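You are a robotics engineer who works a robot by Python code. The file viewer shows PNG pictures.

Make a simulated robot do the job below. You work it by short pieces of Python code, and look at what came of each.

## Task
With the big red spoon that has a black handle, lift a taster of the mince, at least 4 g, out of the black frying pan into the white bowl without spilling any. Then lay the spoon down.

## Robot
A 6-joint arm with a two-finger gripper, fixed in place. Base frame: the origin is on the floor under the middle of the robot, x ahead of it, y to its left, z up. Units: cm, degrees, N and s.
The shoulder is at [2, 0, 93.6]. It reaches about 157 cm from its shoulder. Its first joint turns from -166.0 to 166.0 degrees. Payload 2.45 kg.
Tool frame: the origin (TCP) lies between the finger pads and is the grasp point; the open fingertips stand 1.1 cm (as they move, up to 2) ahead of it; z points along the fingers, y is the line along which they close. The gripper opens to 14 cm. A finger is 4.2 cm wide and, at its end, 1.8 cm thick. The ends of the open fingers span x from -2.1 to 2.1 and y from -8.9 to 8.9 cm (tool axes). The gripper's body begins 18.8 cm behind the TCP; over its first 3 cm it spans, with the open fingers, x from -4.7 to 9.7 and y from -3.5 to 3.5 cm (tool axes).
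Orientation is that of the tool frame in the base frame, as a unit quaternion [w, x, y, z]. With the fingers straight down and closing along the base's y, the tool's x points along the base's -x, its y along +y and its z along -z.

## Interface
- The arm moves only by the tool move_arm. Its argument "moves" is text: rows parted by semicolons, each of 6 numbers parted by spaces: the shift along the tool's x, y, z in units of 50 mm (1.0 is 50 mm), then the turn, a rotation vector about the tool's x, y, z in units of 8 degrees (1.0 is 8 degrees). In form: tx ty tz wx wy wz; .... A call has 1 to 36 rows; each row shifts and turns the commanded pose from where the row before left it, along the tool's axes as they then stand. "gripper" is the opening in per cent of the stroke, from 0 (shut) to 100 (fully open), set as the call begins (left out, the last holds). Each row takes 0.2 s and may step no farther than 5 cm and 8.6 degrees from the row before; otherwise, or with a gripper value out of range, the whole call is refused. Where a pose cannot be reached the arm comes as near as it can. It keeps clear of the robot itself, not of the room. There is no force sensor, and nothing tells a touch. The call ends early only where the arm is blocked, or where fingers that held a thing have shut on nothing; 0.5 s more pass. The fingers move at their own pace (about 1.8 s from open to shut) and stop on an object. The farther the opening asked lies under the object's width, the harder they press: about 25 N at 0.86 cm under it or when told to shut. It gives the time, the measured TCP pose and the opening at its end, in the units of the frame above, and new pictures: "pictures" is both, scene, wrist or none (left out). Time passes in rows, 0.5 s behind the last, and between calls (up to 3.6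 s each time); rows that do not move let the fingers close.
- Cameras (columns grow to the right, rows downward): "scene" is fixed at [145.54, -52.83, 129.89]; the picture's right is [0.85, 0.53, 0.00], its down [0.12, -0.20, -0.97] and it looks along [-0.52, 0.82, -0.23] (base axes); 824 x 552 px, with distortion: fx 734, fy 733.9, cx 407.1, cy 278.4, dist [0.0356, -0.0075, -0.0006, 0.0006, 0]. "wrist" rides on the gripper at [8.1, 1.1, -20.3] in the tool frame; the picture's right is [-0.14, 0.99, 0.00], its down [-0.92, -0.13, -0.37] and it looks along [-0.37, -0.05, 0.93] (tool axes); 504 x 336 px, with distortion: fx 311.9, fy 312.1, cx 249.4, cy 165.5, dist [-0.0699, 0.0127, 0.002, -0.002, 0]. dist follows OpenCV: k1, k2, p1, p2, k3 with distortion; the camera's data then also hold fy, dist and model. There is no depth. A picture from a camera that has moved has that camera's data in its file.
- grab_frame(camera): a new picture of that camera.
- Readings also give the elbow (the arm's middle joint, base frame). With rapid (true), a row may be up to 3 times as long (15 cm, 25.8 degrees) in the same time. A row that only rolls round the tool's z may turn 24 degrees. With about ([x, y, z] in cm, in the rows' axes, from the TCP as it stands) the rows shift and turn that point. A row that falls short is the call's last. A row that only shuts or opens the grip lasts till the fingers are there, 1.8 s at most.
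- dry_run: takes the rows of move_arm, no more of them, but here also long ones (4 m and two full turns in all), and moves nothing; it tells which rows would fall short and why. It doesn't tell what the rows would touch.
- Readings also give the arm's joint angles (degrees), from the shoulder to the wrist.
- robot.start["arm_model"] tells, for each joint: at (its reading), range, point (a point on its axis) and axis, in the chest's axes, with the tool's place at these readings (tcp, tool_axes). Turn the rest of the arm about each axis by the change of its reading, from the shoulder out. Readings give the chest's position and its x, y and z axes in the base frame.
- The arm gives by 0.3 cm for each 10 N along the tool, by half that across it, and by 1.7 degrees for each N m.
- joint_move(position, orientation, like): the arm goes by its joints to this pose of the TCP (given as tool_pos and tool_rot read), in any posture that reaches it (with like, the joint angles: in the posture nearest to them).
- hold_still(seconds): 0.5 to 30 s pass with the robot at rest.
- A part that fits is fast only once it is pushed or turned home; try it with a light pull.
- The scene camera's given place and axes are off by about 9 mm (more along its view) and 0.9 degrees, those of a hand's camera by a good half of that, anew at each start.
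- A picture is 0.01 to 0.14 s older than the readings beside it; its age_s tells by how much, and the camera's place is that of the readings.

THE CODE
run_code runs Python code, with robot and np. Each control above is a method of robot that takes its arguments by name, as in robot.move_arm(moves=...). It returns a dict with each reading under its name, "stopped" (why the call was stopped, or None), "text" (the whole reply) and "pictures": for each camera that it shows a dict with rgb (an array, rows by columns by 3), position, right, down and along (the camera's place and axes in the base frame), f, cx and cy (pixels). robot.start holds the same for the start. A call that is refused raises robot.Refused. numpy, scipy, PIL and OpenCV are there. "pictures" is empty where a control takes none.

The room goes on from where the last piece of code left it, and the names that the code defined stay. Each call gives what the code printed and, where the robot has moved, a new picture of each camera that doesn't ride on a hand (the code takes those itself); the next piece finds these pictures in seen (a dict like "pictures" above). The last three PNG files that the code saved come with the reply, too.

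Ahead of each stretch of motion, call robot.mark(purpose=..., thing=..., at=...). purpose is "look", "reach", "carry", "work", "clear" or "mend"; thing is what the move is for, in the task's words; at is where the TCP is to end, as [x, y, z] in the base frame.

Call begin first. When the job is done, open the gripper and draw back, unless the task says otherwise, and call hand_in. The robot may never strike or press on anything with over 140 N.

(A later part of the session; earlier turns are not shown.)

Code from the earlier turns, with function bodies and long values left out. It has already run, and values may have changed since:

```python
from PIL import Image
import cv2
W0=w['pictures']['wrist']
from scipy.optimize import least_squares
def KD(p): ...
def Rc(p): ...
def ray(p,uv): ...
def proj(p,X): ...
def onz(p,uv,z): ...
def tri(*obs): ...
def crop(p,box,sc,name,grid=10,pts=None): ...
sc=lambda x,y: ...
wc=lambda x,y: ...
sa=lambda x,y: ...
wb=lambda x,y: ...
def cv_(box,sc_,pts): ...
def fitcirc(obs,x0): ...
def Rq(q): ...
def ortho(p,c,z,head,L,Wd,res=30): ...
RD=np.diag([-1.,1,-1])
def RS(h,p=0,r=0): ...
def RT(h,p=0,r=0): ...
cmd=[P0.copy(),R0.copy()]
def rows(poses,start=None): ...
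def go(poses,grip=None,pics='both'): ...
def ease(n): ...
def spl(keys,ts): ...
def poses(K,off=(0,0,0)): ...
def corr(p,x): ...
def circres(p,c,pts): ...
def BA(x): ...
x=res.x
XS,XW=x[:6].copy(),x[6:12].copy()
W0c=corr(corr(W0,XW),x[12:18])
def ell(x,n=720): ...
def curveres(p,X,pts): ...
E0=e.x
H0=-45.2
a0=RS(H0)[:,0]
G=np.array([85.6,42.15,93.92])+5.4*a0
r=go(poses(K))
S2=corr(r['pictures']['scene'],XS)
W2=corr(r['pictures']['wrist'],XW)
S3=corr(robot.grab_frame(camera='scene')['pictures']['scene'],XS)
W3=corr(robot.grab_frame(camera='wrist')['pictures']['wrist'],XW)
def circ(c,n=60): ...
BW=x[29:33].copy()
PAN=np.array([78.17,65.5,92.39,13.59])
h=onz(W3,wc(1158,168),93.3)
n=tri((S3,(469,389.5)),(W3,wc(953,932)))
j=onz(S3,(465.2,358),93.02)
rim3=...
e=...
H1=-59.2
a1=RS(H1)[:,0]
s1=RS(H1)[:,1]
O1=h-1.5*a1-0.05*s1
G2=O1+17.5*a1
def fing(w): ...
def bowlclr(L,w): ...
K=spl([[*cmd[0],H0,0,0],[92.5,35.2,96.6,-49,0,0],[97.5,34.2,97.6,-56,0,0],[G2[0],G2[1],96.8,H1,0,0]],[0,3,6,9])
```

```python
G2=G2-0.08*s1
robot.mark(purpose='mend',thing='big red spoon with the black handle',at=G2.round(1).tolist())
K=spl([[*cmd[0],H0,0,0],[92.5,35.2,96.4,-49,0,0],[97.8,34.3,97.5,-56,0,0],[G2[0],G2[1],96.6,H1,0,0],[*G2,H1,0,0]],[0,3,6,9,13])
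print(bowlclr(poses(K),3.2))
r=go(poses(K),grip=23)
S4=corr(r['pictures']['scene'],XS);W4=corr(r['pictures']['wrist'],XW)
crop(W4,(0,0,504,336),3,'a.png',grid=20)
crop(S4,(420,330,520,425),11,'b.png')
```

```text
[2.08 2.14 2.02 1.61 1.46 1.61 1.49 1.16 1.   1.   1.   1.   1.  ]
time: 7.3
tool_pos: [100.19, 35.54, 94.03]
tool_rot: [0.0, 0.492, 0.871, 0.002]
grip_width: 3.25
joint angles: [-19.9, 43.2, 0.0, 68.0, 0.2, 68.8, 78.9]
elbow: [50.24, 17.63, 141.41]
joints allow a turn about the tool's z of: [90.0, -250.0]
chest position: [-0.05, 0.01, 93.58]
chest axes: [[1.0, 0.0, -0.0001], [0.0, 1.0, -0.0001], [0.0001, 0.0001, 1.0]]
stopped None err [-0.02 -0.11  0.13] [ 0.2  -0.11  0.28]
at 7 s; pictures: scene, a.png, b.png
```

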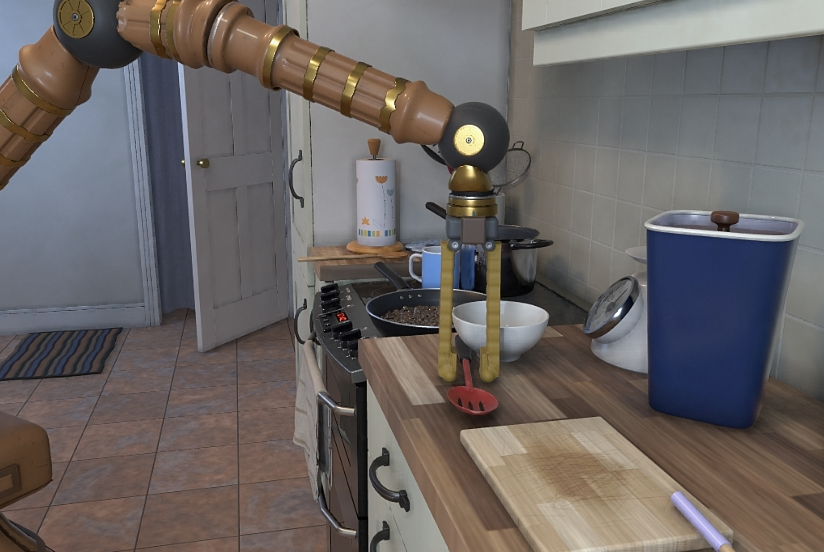

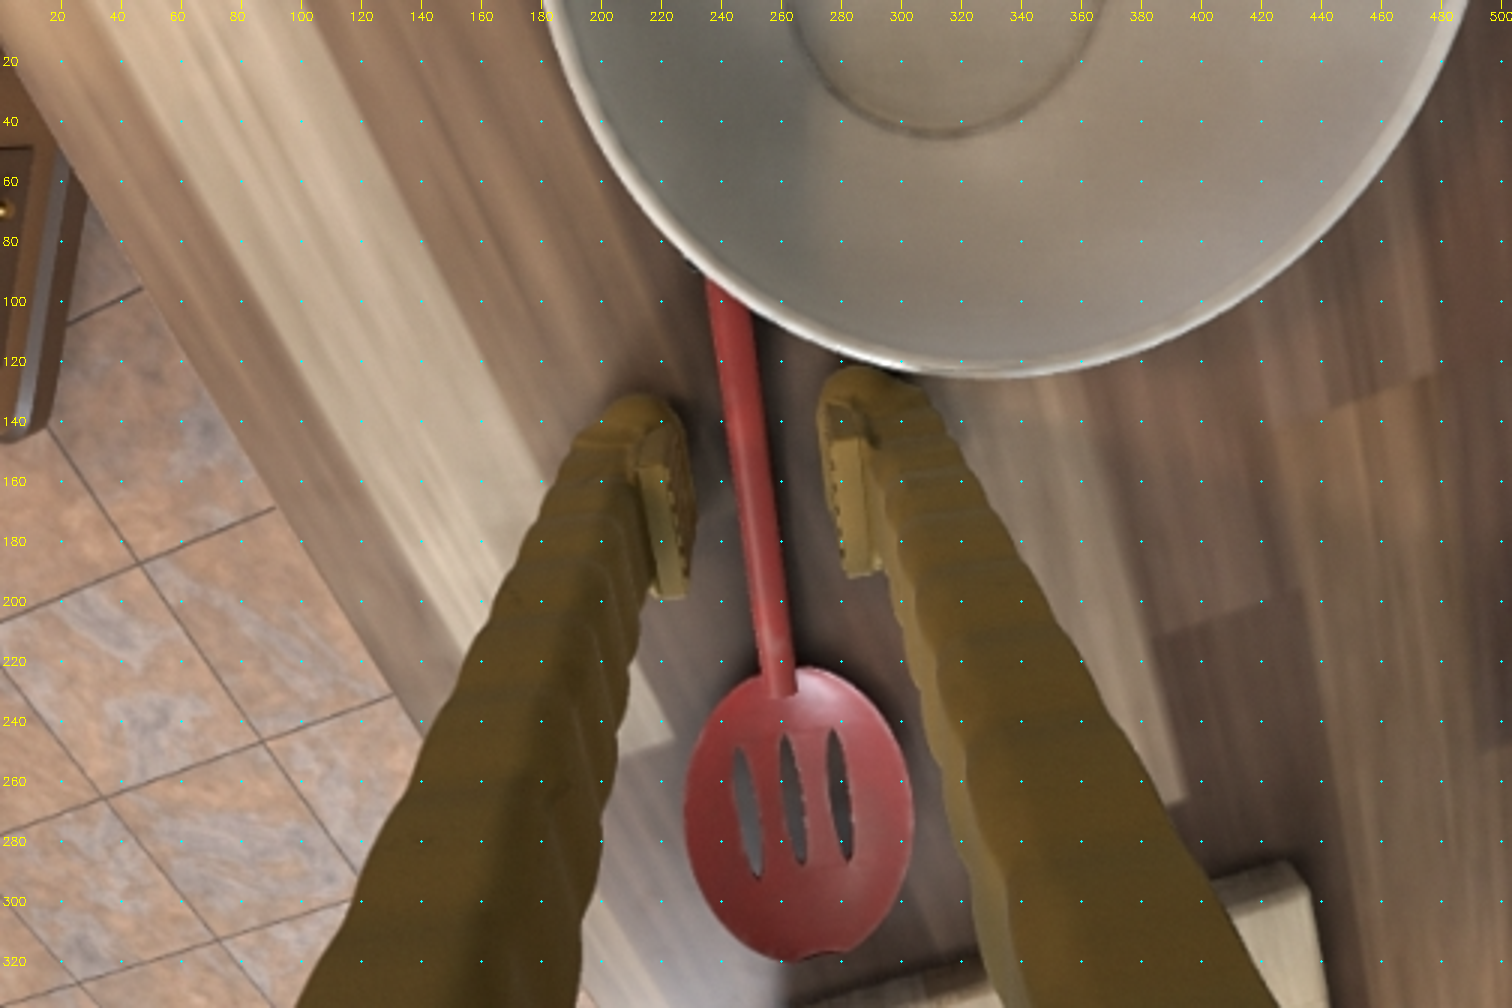

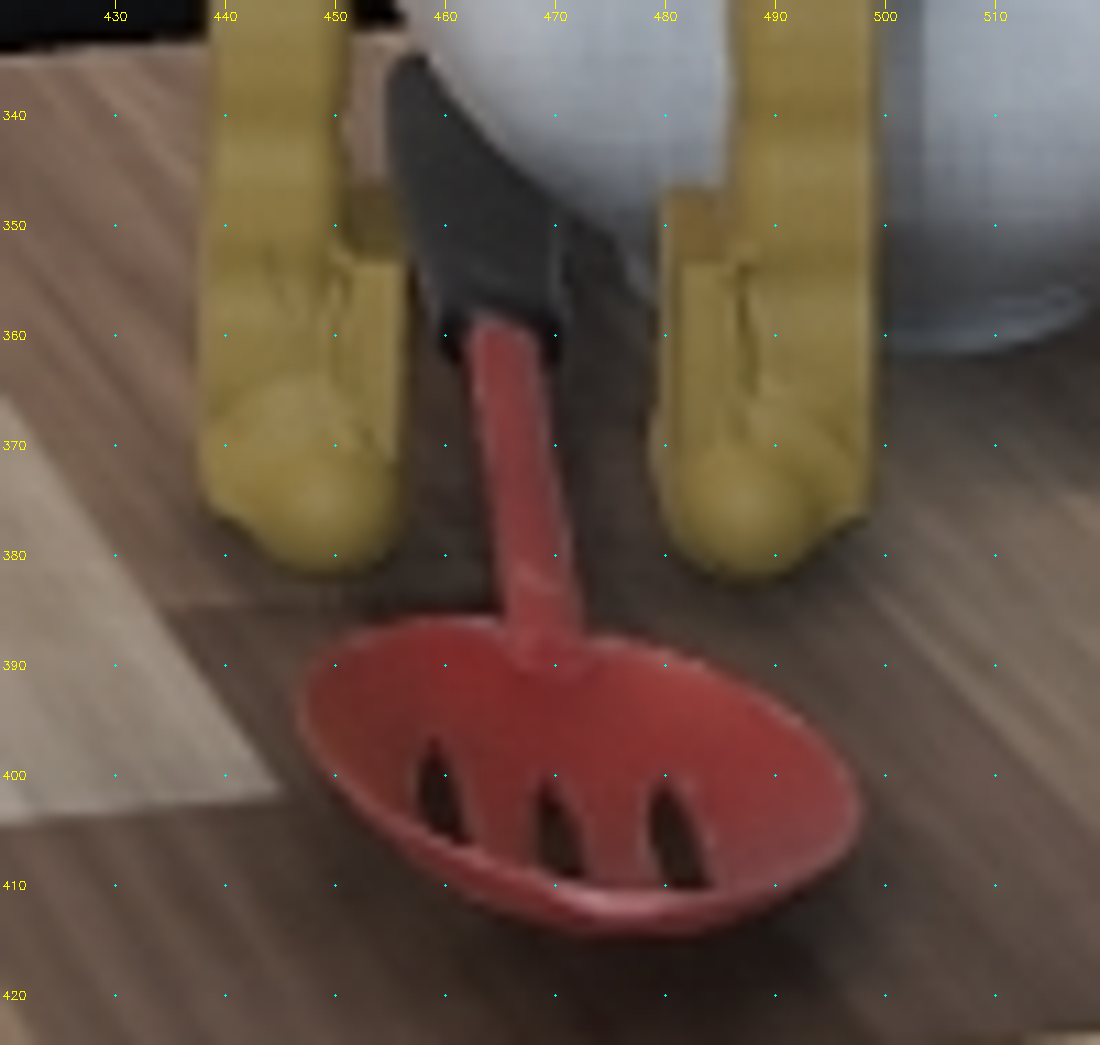

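```python
G2[2]=93.75
robot.mark(purpose='reach',thing='big red spoon with the black handle',at=G2.round(1).tolist())
r=go([(G2,RT(H1))]*4,grip=0)
S5=corr(r['pictures']['scene'],XS);W5=corr(r['pictures']['wrist'],XW)
crop(W5,(150,60,380,336),4,'a.png',grid=20)
crop(S5,(420,330,520,425),11,'b.png')
```

```text
time: 8.7
tool_pos: [100.15, 35.52, 94.02]
tool_rot: [0.0, 0.492, 0.871, 0.001]
grip_width: 0.92
joint angles: [-19.9, 43.1, 0.0, 68.0, 0.0, 68.8, 79.0]
elbow: [50.24, 17.63, 141.41]
joints allow a turn about the tool's z of: [90.0, -250.0]
chest position: [-0.05, 0.01, 93.58]
chest axes: [[1.0, 0.0, 0.0], [0.0, 1.0, 0.0], [0.0, 0.0, 1.0]]
stopped None err [-0.06 -0.13  0.27] [ 0.1  -0.06  0.28]
at 9 s; pictures: scene, a.png, b.png
```

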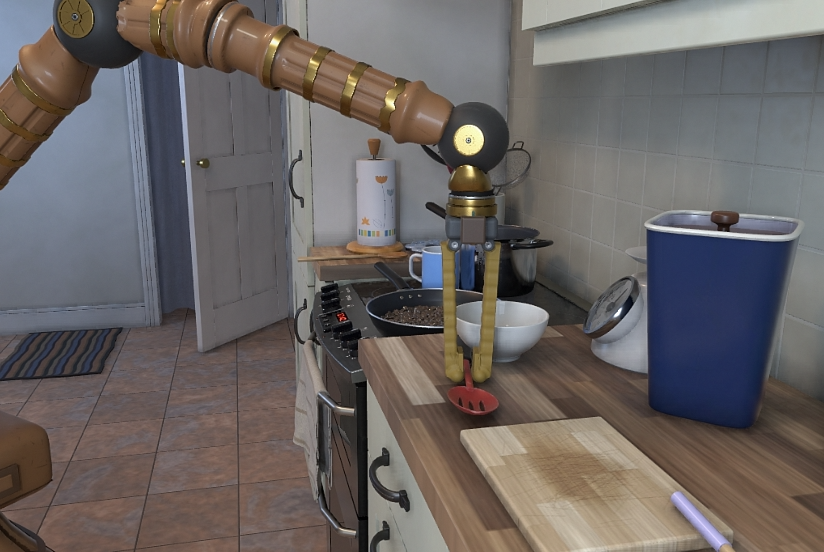

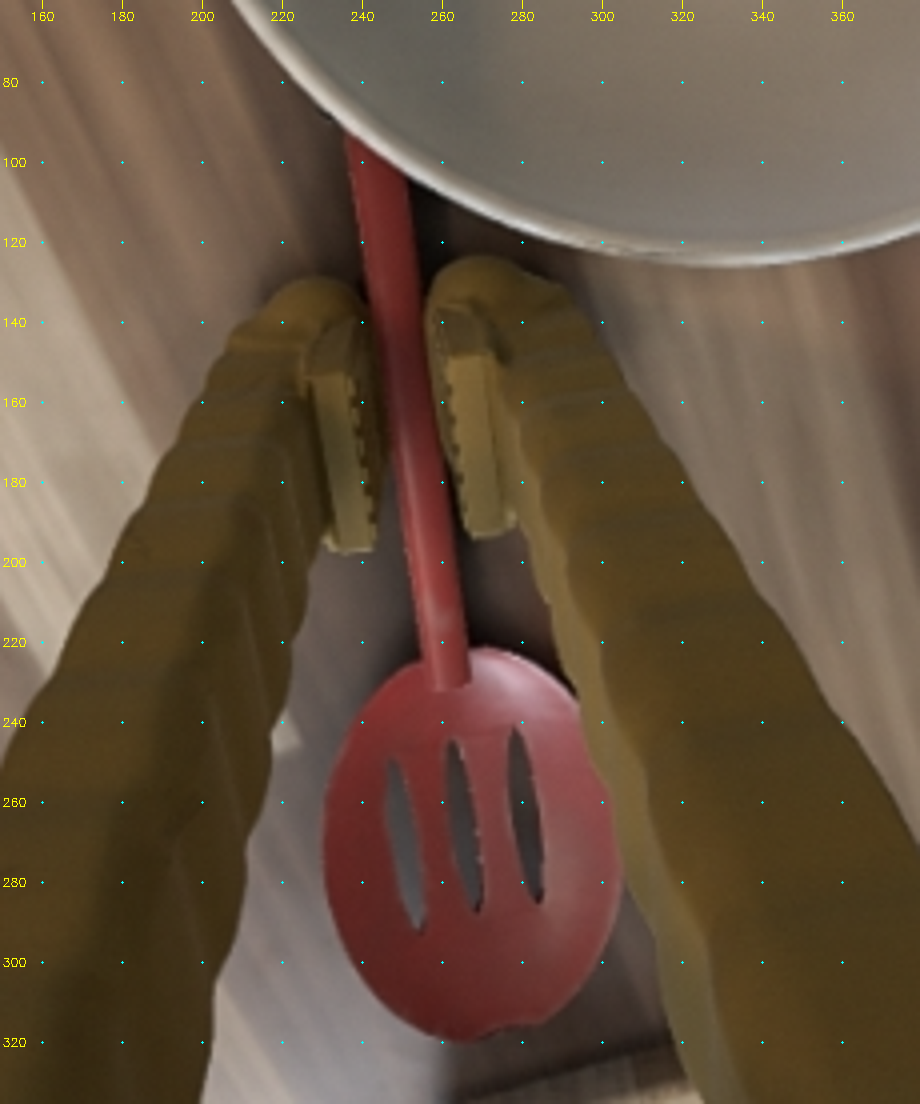

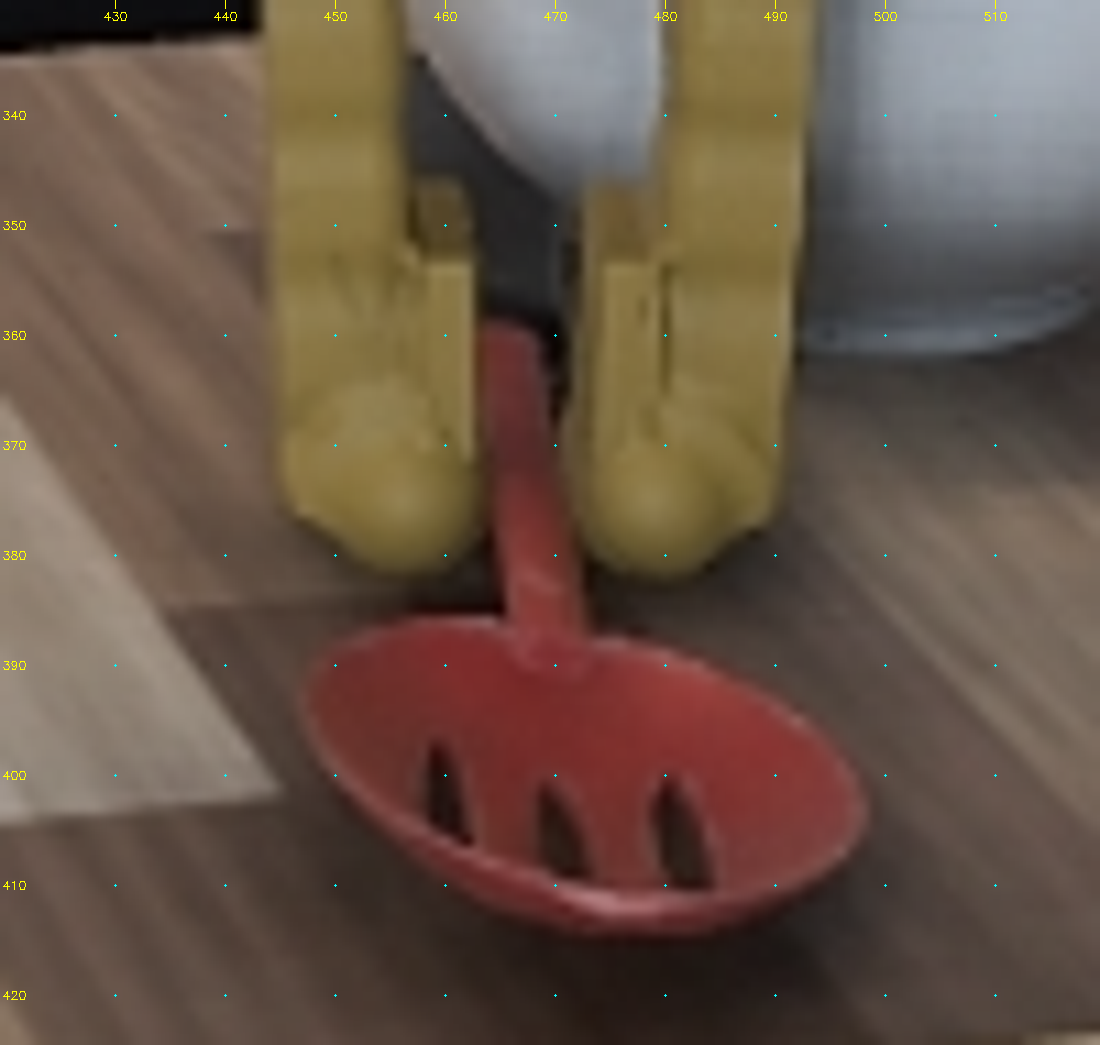

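```python
TIP=np.array([15.95,0,-0.3]); HC=np.array([10.85,0,-0.58])
# spoon and finger points in spoon axes (a,s,up) from the TCP
SP=np.array([[u,s,z] for u in np.linspace(-17.5,-4.7,14) for s,z in((-1.2,-1.4),(1.2,-1.4),(.7,-.7),(-.7,-.7),(0,-2.2))]+[[u,0,-1.6] for u in np.linspace(-4,6,8)]+[[10.85+5.2*k*np.cos(t),3.3*k*np.sin(t),-.58-1.6*(1-k*k)+.39*k*np.cos(t)] for k in(0,.4,.7,1) for t in np.linspace(0,6.28,13)])
def allpts(P,R): return np.vstack([P+SP@(R@RD).T,P+fing(.9)@R.T])
def clr(L):
    prof=np.c_[np.interp(np.linspace(91.8,98.7,30),[91.8,92.6,93.4,94.6,96.2,98.7],[3.4,3.6,4.9,6.1,7.0,7.55]),np.linspace(91.8,98.7,30)]
    b=[];p=[]
    for P,R in L:
        X=allpts(P,R); rz=np.c_[np.hypot(*(X[:,:2]-BW[:2]).T),X[:,2]]
        b.append(np.linalg.norm(rz[:,None]-prof,axis=2).min())
        p.append(np.hypot(np.hypot(*(X[:,:2]-PAN[:2]).T)-PAN[3],X[:,2]-PAN[2]).min())
    print('bowl',np.round(b,1),'\npan rim',np.round(p,1)); return min(b),min(p)
HS=-12; aS=RS(HS)[:,0]
end=np.r_[PAN[:2],97.5]-4*aS-RS(HS,25,7)@TIP; print(end)
K=spl([[*cmd[0],H1,0,0],[99.9,35.5,94.3,-58.8,0,0],[96.8,33.6,95,-50,0,0],[89,38,103,-42,3,0],[71,58,107,-21,17,5],[*end,HS,25,7]],[0,1,4,9,16,22])
L=poses(K); b,p=clr(L)
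assert b>.5 and p>3
robot.mark(purpose='carry',thing='big red spoon with the black handle',at=end.round(1).tolist())
r=go(L)
S6=corr(r['pictures']['scene'],XS);W6=corr(robot.grab_frame(camera='wrist')['pictures']['wrist'],XW)
crop(W6,(0,0,504,336),3,'a.png',grid=20,pts=proj(W6,circ(PAN)))
crop(S6,(300,190,510,340),7,'b.png')
```

```text
[ 60.23  69.28 104.51]
bowl [ 0.1  0.8  2.4  3.   3.   2.9  3.   3.8  4.8  5.5  4.9  4.3  4.2  4.7  6.   8.3 11.1 14.4 17.9 20.9 23.  23.9] 
pan rim [ 5.9  6.   6.2  6.1  5.8  6.   6.9  8.3  9.6 10.7 11.7 12.1 12.4 10.8  9.6  9.2  9.3  9.7  9.9  8.6  7.3  6.8]
Traceback (most recent call last):
  File "code16", line 18, in <module>
    assert b>.5 and p>3
           ^^^^^^^^^^^^
AssertionError
at 9 s; pictures: none, as the robot has not moved
```

```python
K=spl([[*cmd[0],H1,0,0],[99.8,35.4,94.1,-58,0,0],[96.8,33.6,94.8,-50,0,0],[89,38,103,-42,3,0],[71,58,107,-21,17,5],[*end,HS,25,7]],[0,1,4,9,16,22])
L=poses(K); b,p=clr(L)
assert b>.3 and p>3
robot.mark(purpose='carry',thing='big red spoon with the black handle',at=end.round(1).tolist())
r=go(L)
S6=corr(r['pictures']['scene'],XS);W6=corr(robot.grab_frame(camera='wrist')['pictures']['wrist'],XW)
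crop(W6,(0,0,504,336),3,'a.png',grid=20,pts=proj(W6,circ(PAN)))
crop(S6,(300,190,510,340),7,'b.png')
```

```text
bowl [ 0.4  1.3  2.5  3.   3.   2.9  2.9  3.8  4.8  5.5  4.9  4.3  4.2  4.7  6.   8.3 11.1 14.4 17.9 20.9 23.  23.9] 
pan rim [ 5.9  6.1  6.1  6.1  5.8  6.   6.8  8.3  9.6 10.7 11.7 12.1 12.4 10.8  9.6  9.2  9.3  9.7  9.9  8.6  7.3  6.8]
time: 13.6
tool_pos: [60.23, 69.3, 104.37]
tool_rot: [-0.208, 0.115, 0.968, 0.082]
grip_width: 0.32
joint angles: [-41.6, 32.6, 0.0, 80.2, 24.8, 77.9, 47.5]
elbow: [33.24, 27.81, 150.08]
joints allow a turn about the tool's z of: [120.0, -220.0]
chest position: [-0.05, 0.01, 93.58]
chest axes: [[1.0, 0.0, -0.0001], [0.0, 1.0, -0.0001], [0.0001, 0.0001, 1.0]]
stopped None err [-0.    0.02 -0.14] [ 0.01 -0.08 -0.01]
at 14 s; pictures: scene, a.png, b.png
```

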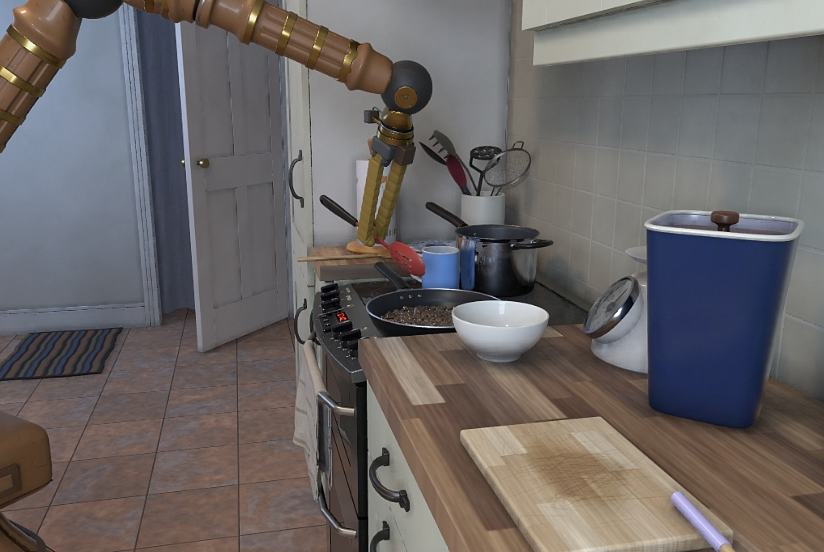

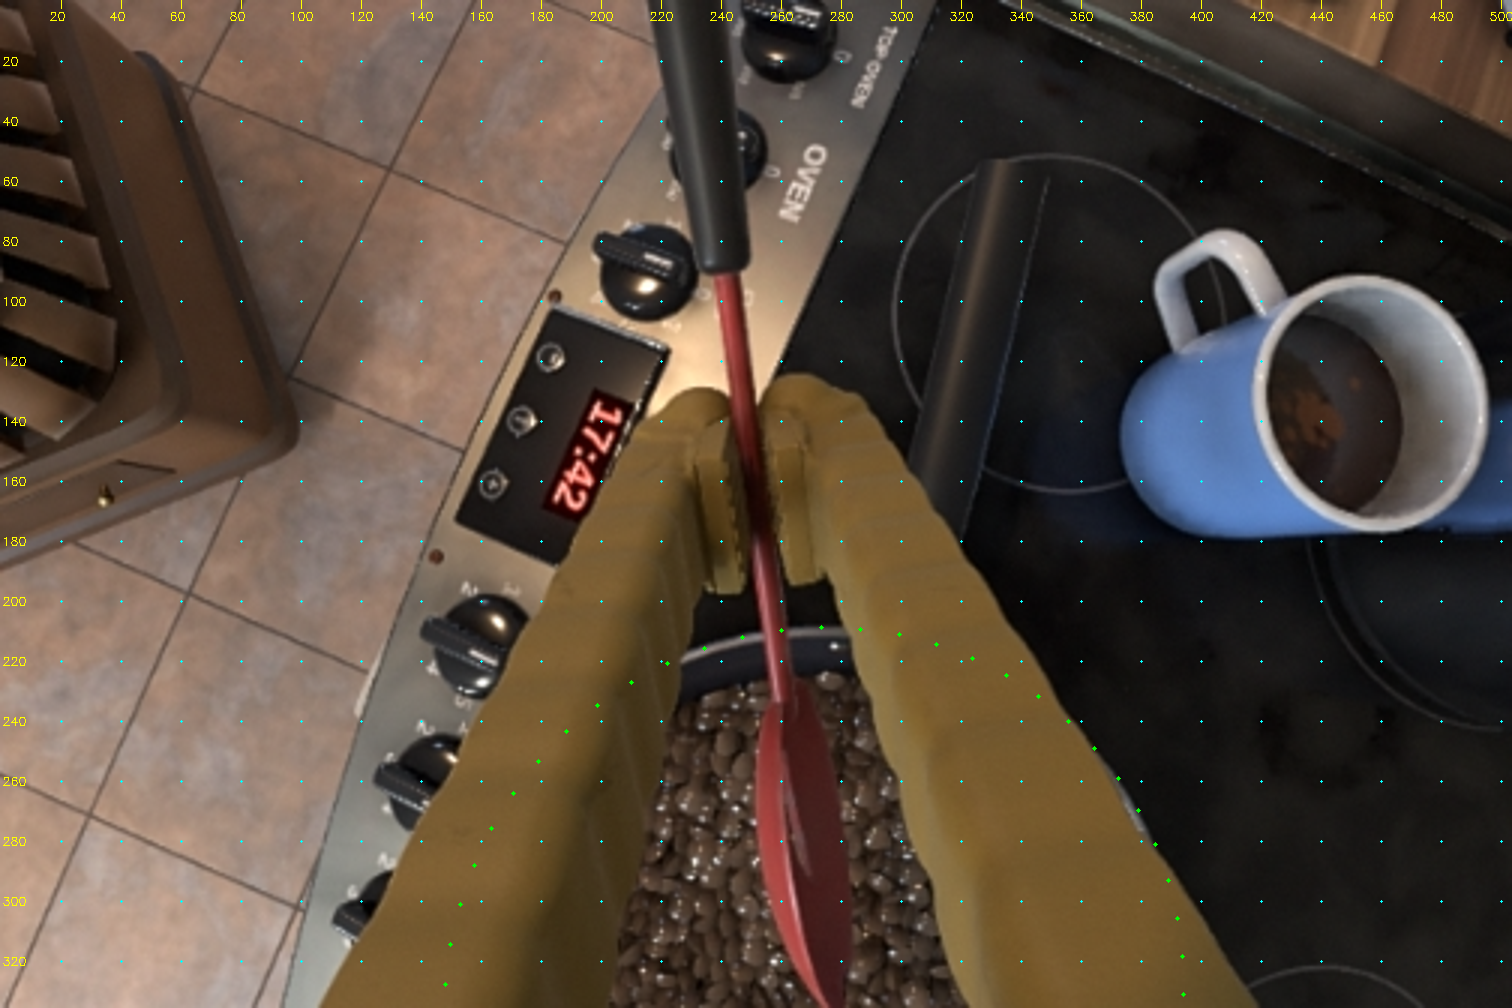

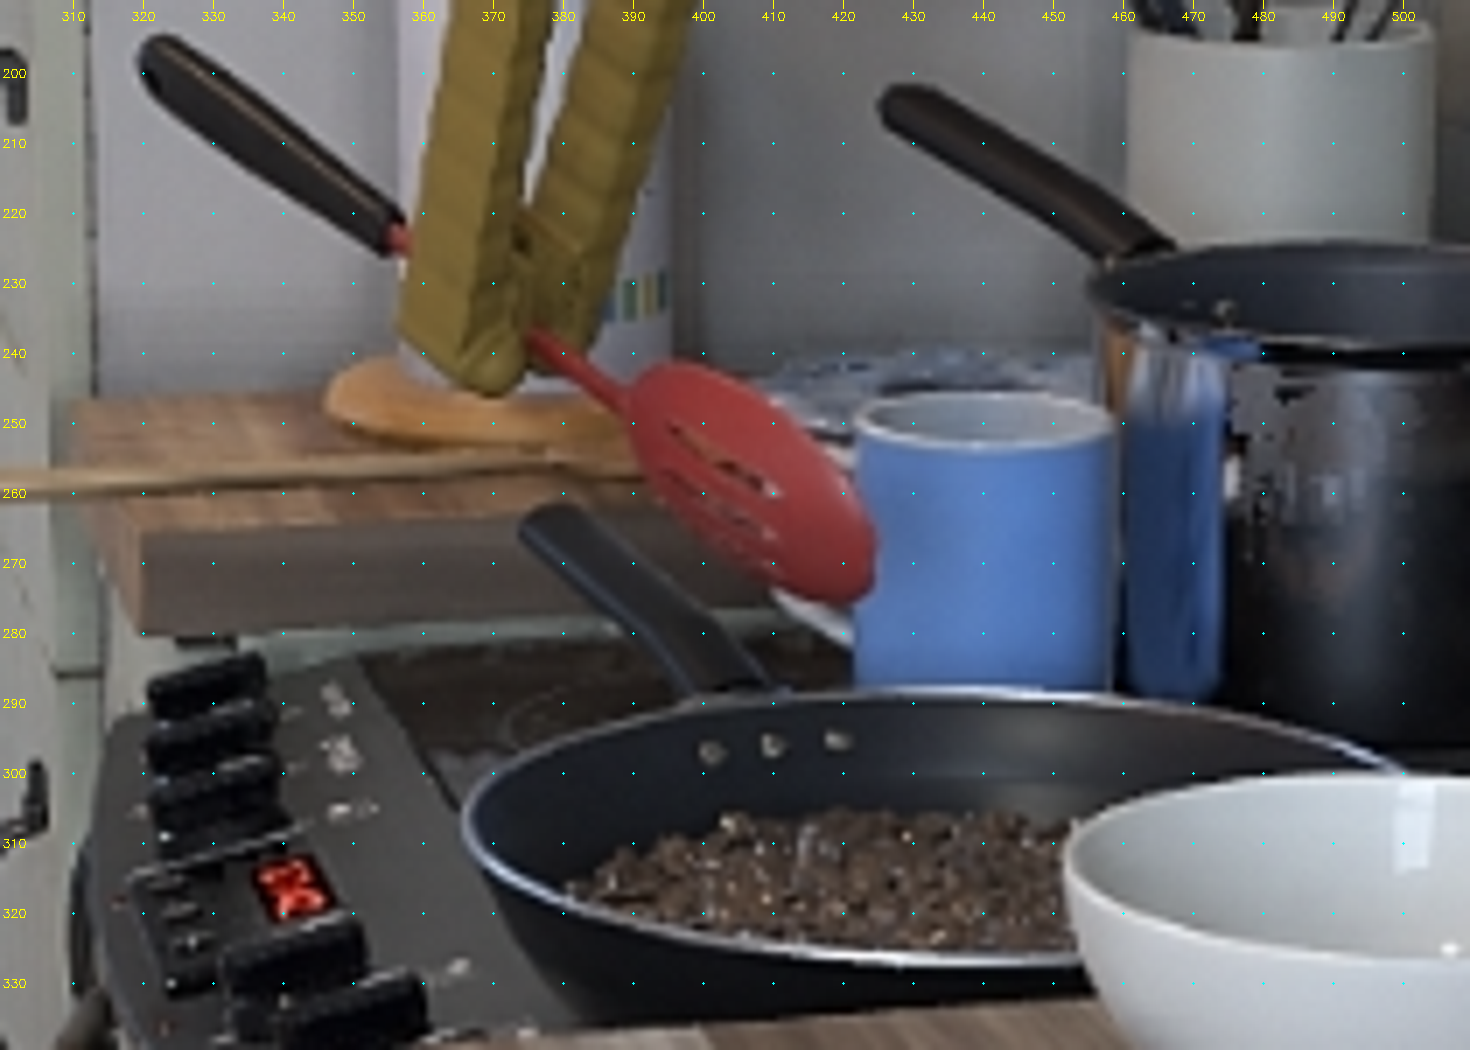

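```python
P6=np.array(r['tool_pos']);R6=Rq(r['tool_rot'])
crop(W6,(205,70,305,336),4,'a.png',grid=10)
crop(S6,(315,190,435,285),12,'b.png')
crop(W6,(230,215,300,336),9,'c.png',grid=10)
for hs in (-25,-12,0):
    a_=RS(hs)[:,0]
    L=poses([[*(PAN[:2]-2*a_[:2]),90,hs,42,80],[*(PAN[:2]+8*a_[:2]),87.5,hs,30,80],[*(PAN[:2]+8*a_[:2]),98,hs,0,90],[104,46.5,103,hs,0,90],[99.5,47.5,96,hs,85,90]],(16,0,-1))+[(np.array([97,31,94.]),RT(-45,0,60))]
    print(hs,robot.dry_run(moves=rows(L))['text'])
```

```text
-25 every row is in reach
-12 every row is in reach
0 every row is in reach
at 14 s; pictures: scene, a.png, b.png, c.png
```

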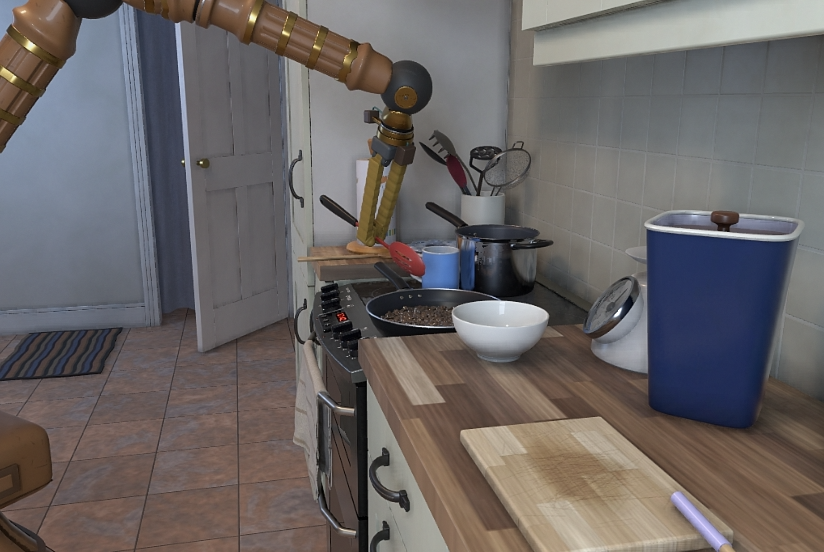

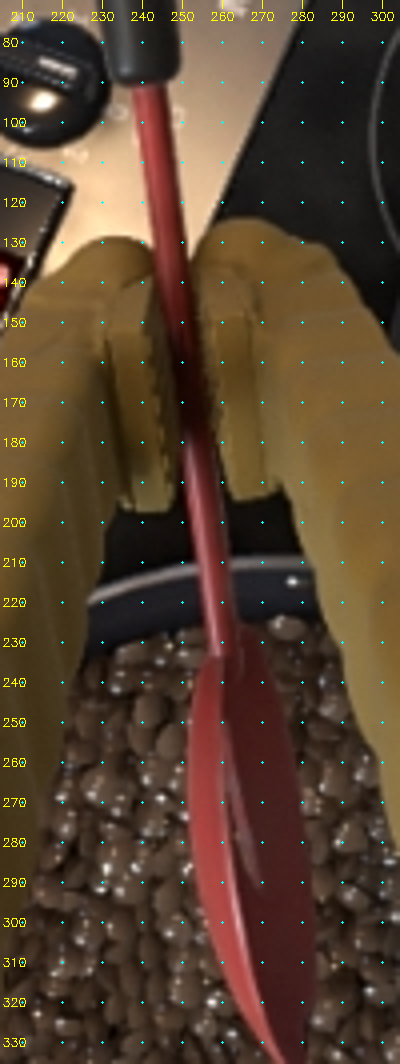

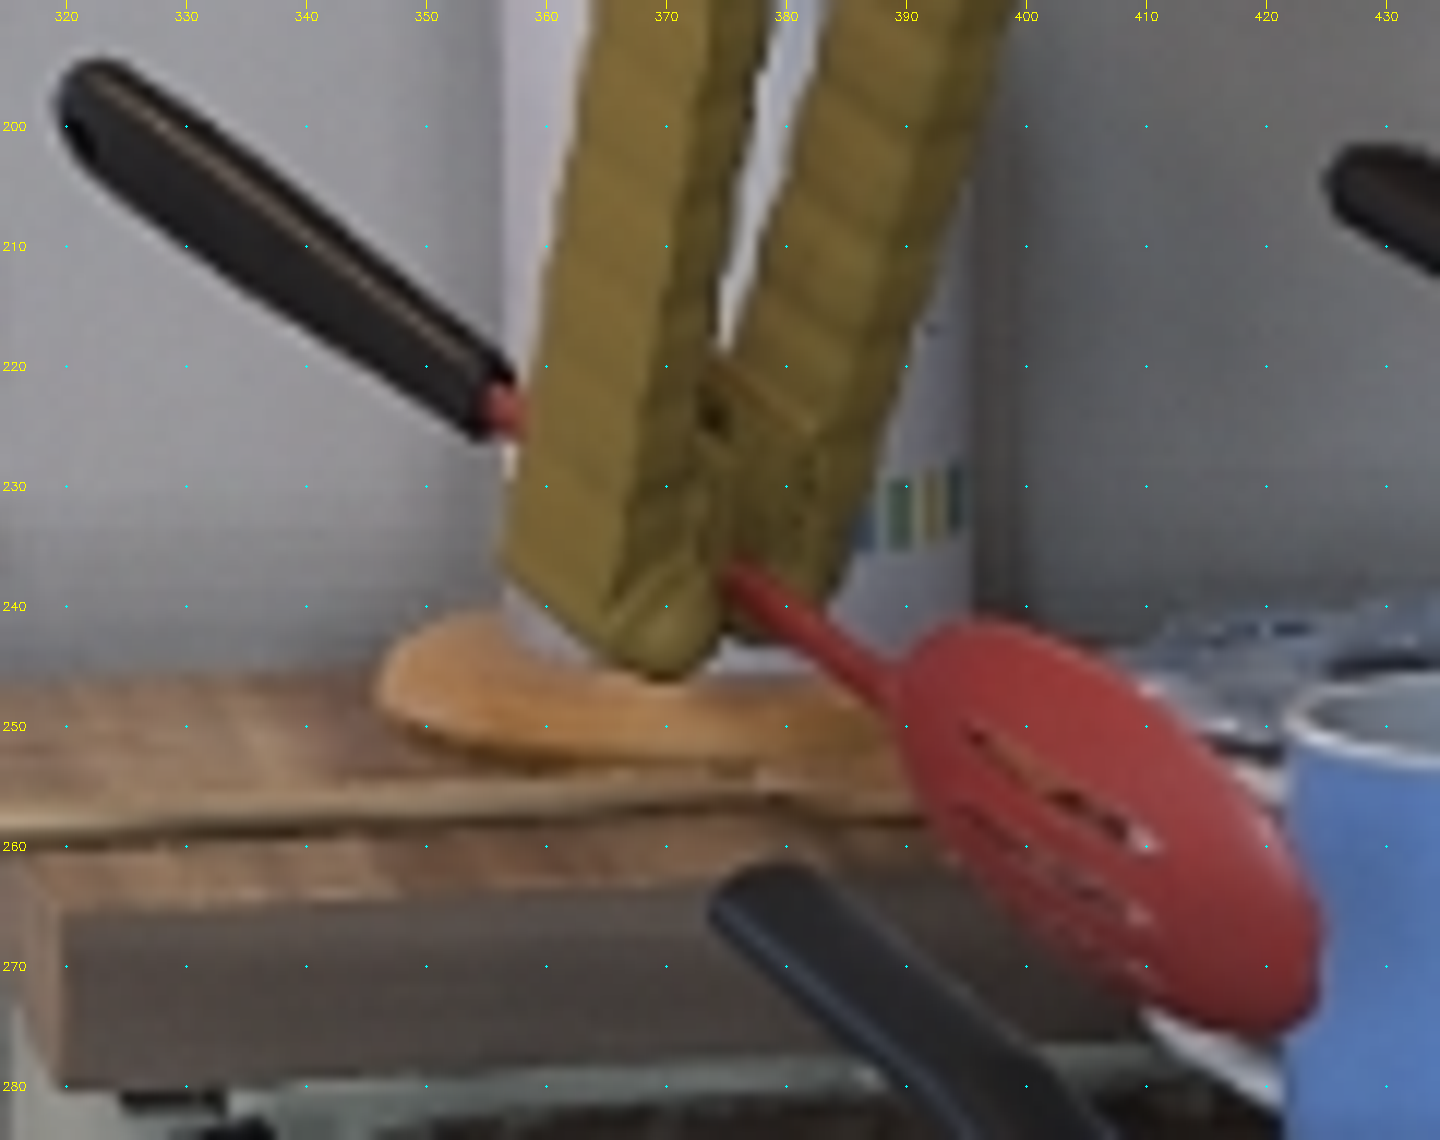

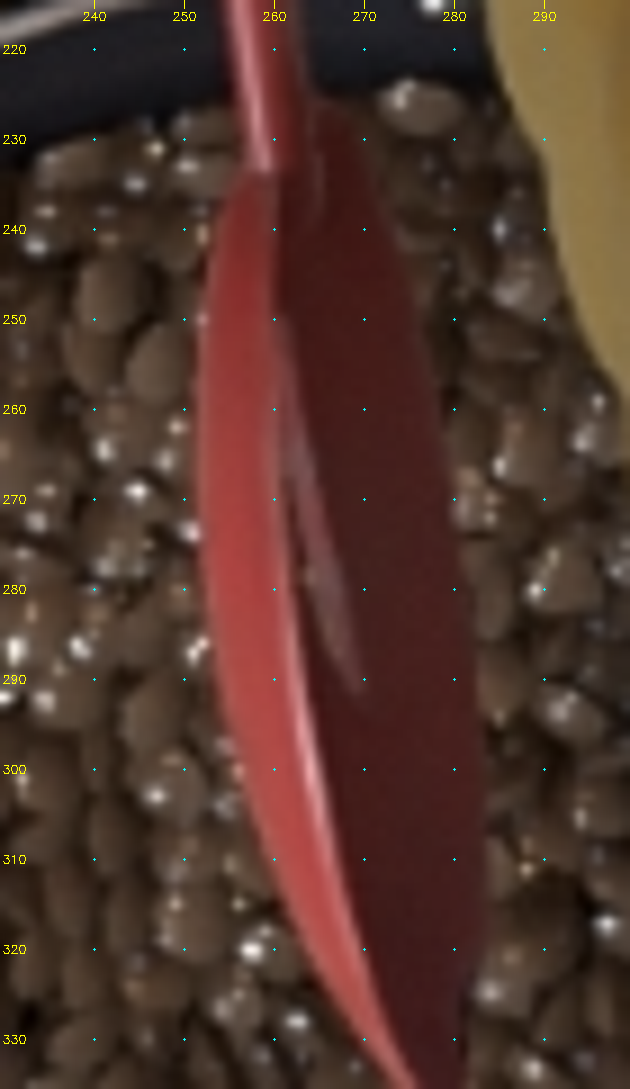

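```python
rW=cv_((230,215),9,[(275,200),(274,320),(280,500),(298,660),(325,820),(365,960),(412,1080),(335,105),(375,165),(415,280),(450,440),(475,620),(488,800),(485,940),(468,1060)])
rS=cv_((315,190),12,[(910,648),(940,625),(985,618),(1050,635),(1130,688),(1220,772),(1290,860),(1325,950),(1310,1015),(1265,1037),(1190,1020)])
F6=R6@RD
def ellh(y,P,F): return P+ell(np.r_[y,E0[6:]])@F.T
e=least_squares(lambda y:curveres(W6,ellh(y,P6,F6),rW)+curveres(S6,ellh(y,P6,F6),rS),[10.85,.5,-.5,4,-2,-75],diff_step=1e-4); print(e.x,np.std(e.fun)); Y6=e.x
print('junction',(tri((S6,(355.5,223)),(W6,(242,90)))[0]-P6)@F6,'neck',(tri((S6,(389,247)),(W6,(260.5,230)))[0]-P6)@F6)
print('handle end px',proj(S6,P6+np.array([[-17.2,0,z] for z in(-1,-2,-3)])@F6.T))
print('hob corner',tri((S6,(300+357/7-.5,190+658/7-.5)),(W6,wc(940,-8))))
# hob height from the straight edge between glass and panel
def plane(p,a,b):
    o,d1=ray(p,a);_,d2=ray(p,b);n=np.cross(d1,d2);return o,n/np.linalg.norm(n)
o,n=plane(S6,(300+357/7-.5,190+658/7-.5),(300+456/7-.5,190+806/7-.5))
for u in [(930,12),(860,172),(780,355)]:
    q,d=ray(W6,wc(*u)); print(q+d*((o-q)@n)/(d@n))
print('OVEN',tri((S6,(348.2,297.2)),(W6,wc(803,185))),'TOP',tri((S6,(347.3,289.6)),(W6,wc(874,67))))
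print('pan handle end',tri((S6,(377.5,262)),(W6,wc(1020,165))))
print('mug',fitcirc([(S6,cv_((300,190),7,[(857,420),(900,400),(990,393),(1080,403),(1113,422),(1060,443),(980,447),(900,439)])),(W6,[wc(*u) for u in [(1365,281),(1290,305),(1258,390),(1300,490),(1385,524),(1460,490),(1485,410),(1450,320)]])],[63,90,97,4]))
# mince surface height by matching the two wrist views
for z in np.arange(87,90.6,.3):
    u,v=np.meshgrid(np.arange(-8,5,.1),np.r_[np.arange(-5,-2,.1)])
    X=np.r_[PAN[:2],z]+u[...,None]*aS+v[...,None]*RS(HS)[:,1]
    I=[]
    for p in (W0c,W6):
        m=proj(p,X.reshape(-1,3)).reshape(*u.shape,2).astype(np.float32); g=np.minimum(p['rgb'][...,0],110).astype(np.float32)
        i=cv2.remap(g,m[...,0],m[...,1],cv2.INTER_LINEAR,borderMode=cv2.BORDER_REPLICATE); I.append((cv2.GaussianBlur(i,(0,0),1)-cv2.GaussianBlur(i,(0,0),8)).ravel())
    print(round(z,1),round(np.corrcoef(*I)[0,1],2),end=' | ')
```

```text
[ 10.81   0.37   0.67   3.88  -2.74 -78.56] 0.45901933483486046
junction [-4.84 -0.14 -0.48] neck [ 5.83 -0.16  0.37]
handle end px [[321.12 195.58]
 [320.45 199.48]
 [319.78 203.34]]
hob corner (array([41.92, 86.58, 87.73]), [0.05, 0.05])
[42.68 85.8  87.68]
[48.58 79.85 87.8 ]
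[54.84 73.54 87.93]
OVEN (array([48.  , 77.43, 87.19]), [0.05, 0.05]) TOP (array([44.05, 82.45, 87.37]), [0.08, 0.08])
pan handle end (array([52.57, 82.99, 94.96]), [0.19, 0.19])
mug (array([65.01, 89.84, 98.06,  4.15]), np.float64(0.44))
87.0 0.0 | 87.3 -0.01 | 87.6 0.01 | 87.9 0.08 | 88.2 0.18 | 88.5 0.29 | 88.8 0.41 | 89.1 0.5 | 89.4 0.5 | 89.7 0.41 | 90.0 0.22 | 90.3 0.04 |
at 14 s; pictures: none, as the robot has not moved
```

```python
Sav=dict(S6); Sav['rgb']=np.clip(255*(np.mean([robot.grab_frame(camera='scene')['pictures']['scene']['rgb'] for _ in range(6)],0)/255)**.55,0,255).astype(np.uint8)
Wav=dict(W6); Wav['rgb']=np.clip(255*(np.mean([robot.grab_frame(camera='wrist')['pictures']['wrist']['rgb'] for _ in range(6)],0)/255)**.6,0,255).astype(np.uint8)
ringW=[wc(*u) for u in [(1050,155),(960,182),(910,240),(893,320),(912,410),(1000,477),(1080,492),(1140,176),(1195,228),(1224,310)]]
crop(Sav,(310,270,425,345),12,'a.png',pts=proj(S6,[onz(W6,u,87.7) for u in ringW[:4]]))
crop(Wav,(230,0,504,200),5,'b.png',grid=20,pts=proj(W6,circ([65.01,89.84,87.7,4.3],40)))
W0g=dict(W0c);W0g['rgb']=(255*(W0['rgb']/255)**.55).astype(np.uint8)
crop(W0g,(380,20,504,230),6,'c.png',pts=np.vstack([proj(W0c,circ([*PAN[:2],88.1,10.5],40)),proj(W0c,circ([*PAN[:2],90.2,12.3],40))]))
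print('icon',tri((S6,(365,327.6)),(W0c,(349.4,44.4))),'screw',tri((S6,(323,336.3)),(W0c,wc(961,12)),(W6,wc(436,556))))
```

```text
icon (array([64.26, 61.02, 86.9 ]), [0.01, 0.01]) screw (array([57.09, 56.67, 85.08]), [0.06, 0.11, 0.07])
at 14 s; pictures: a.png, b.png, c.png
```

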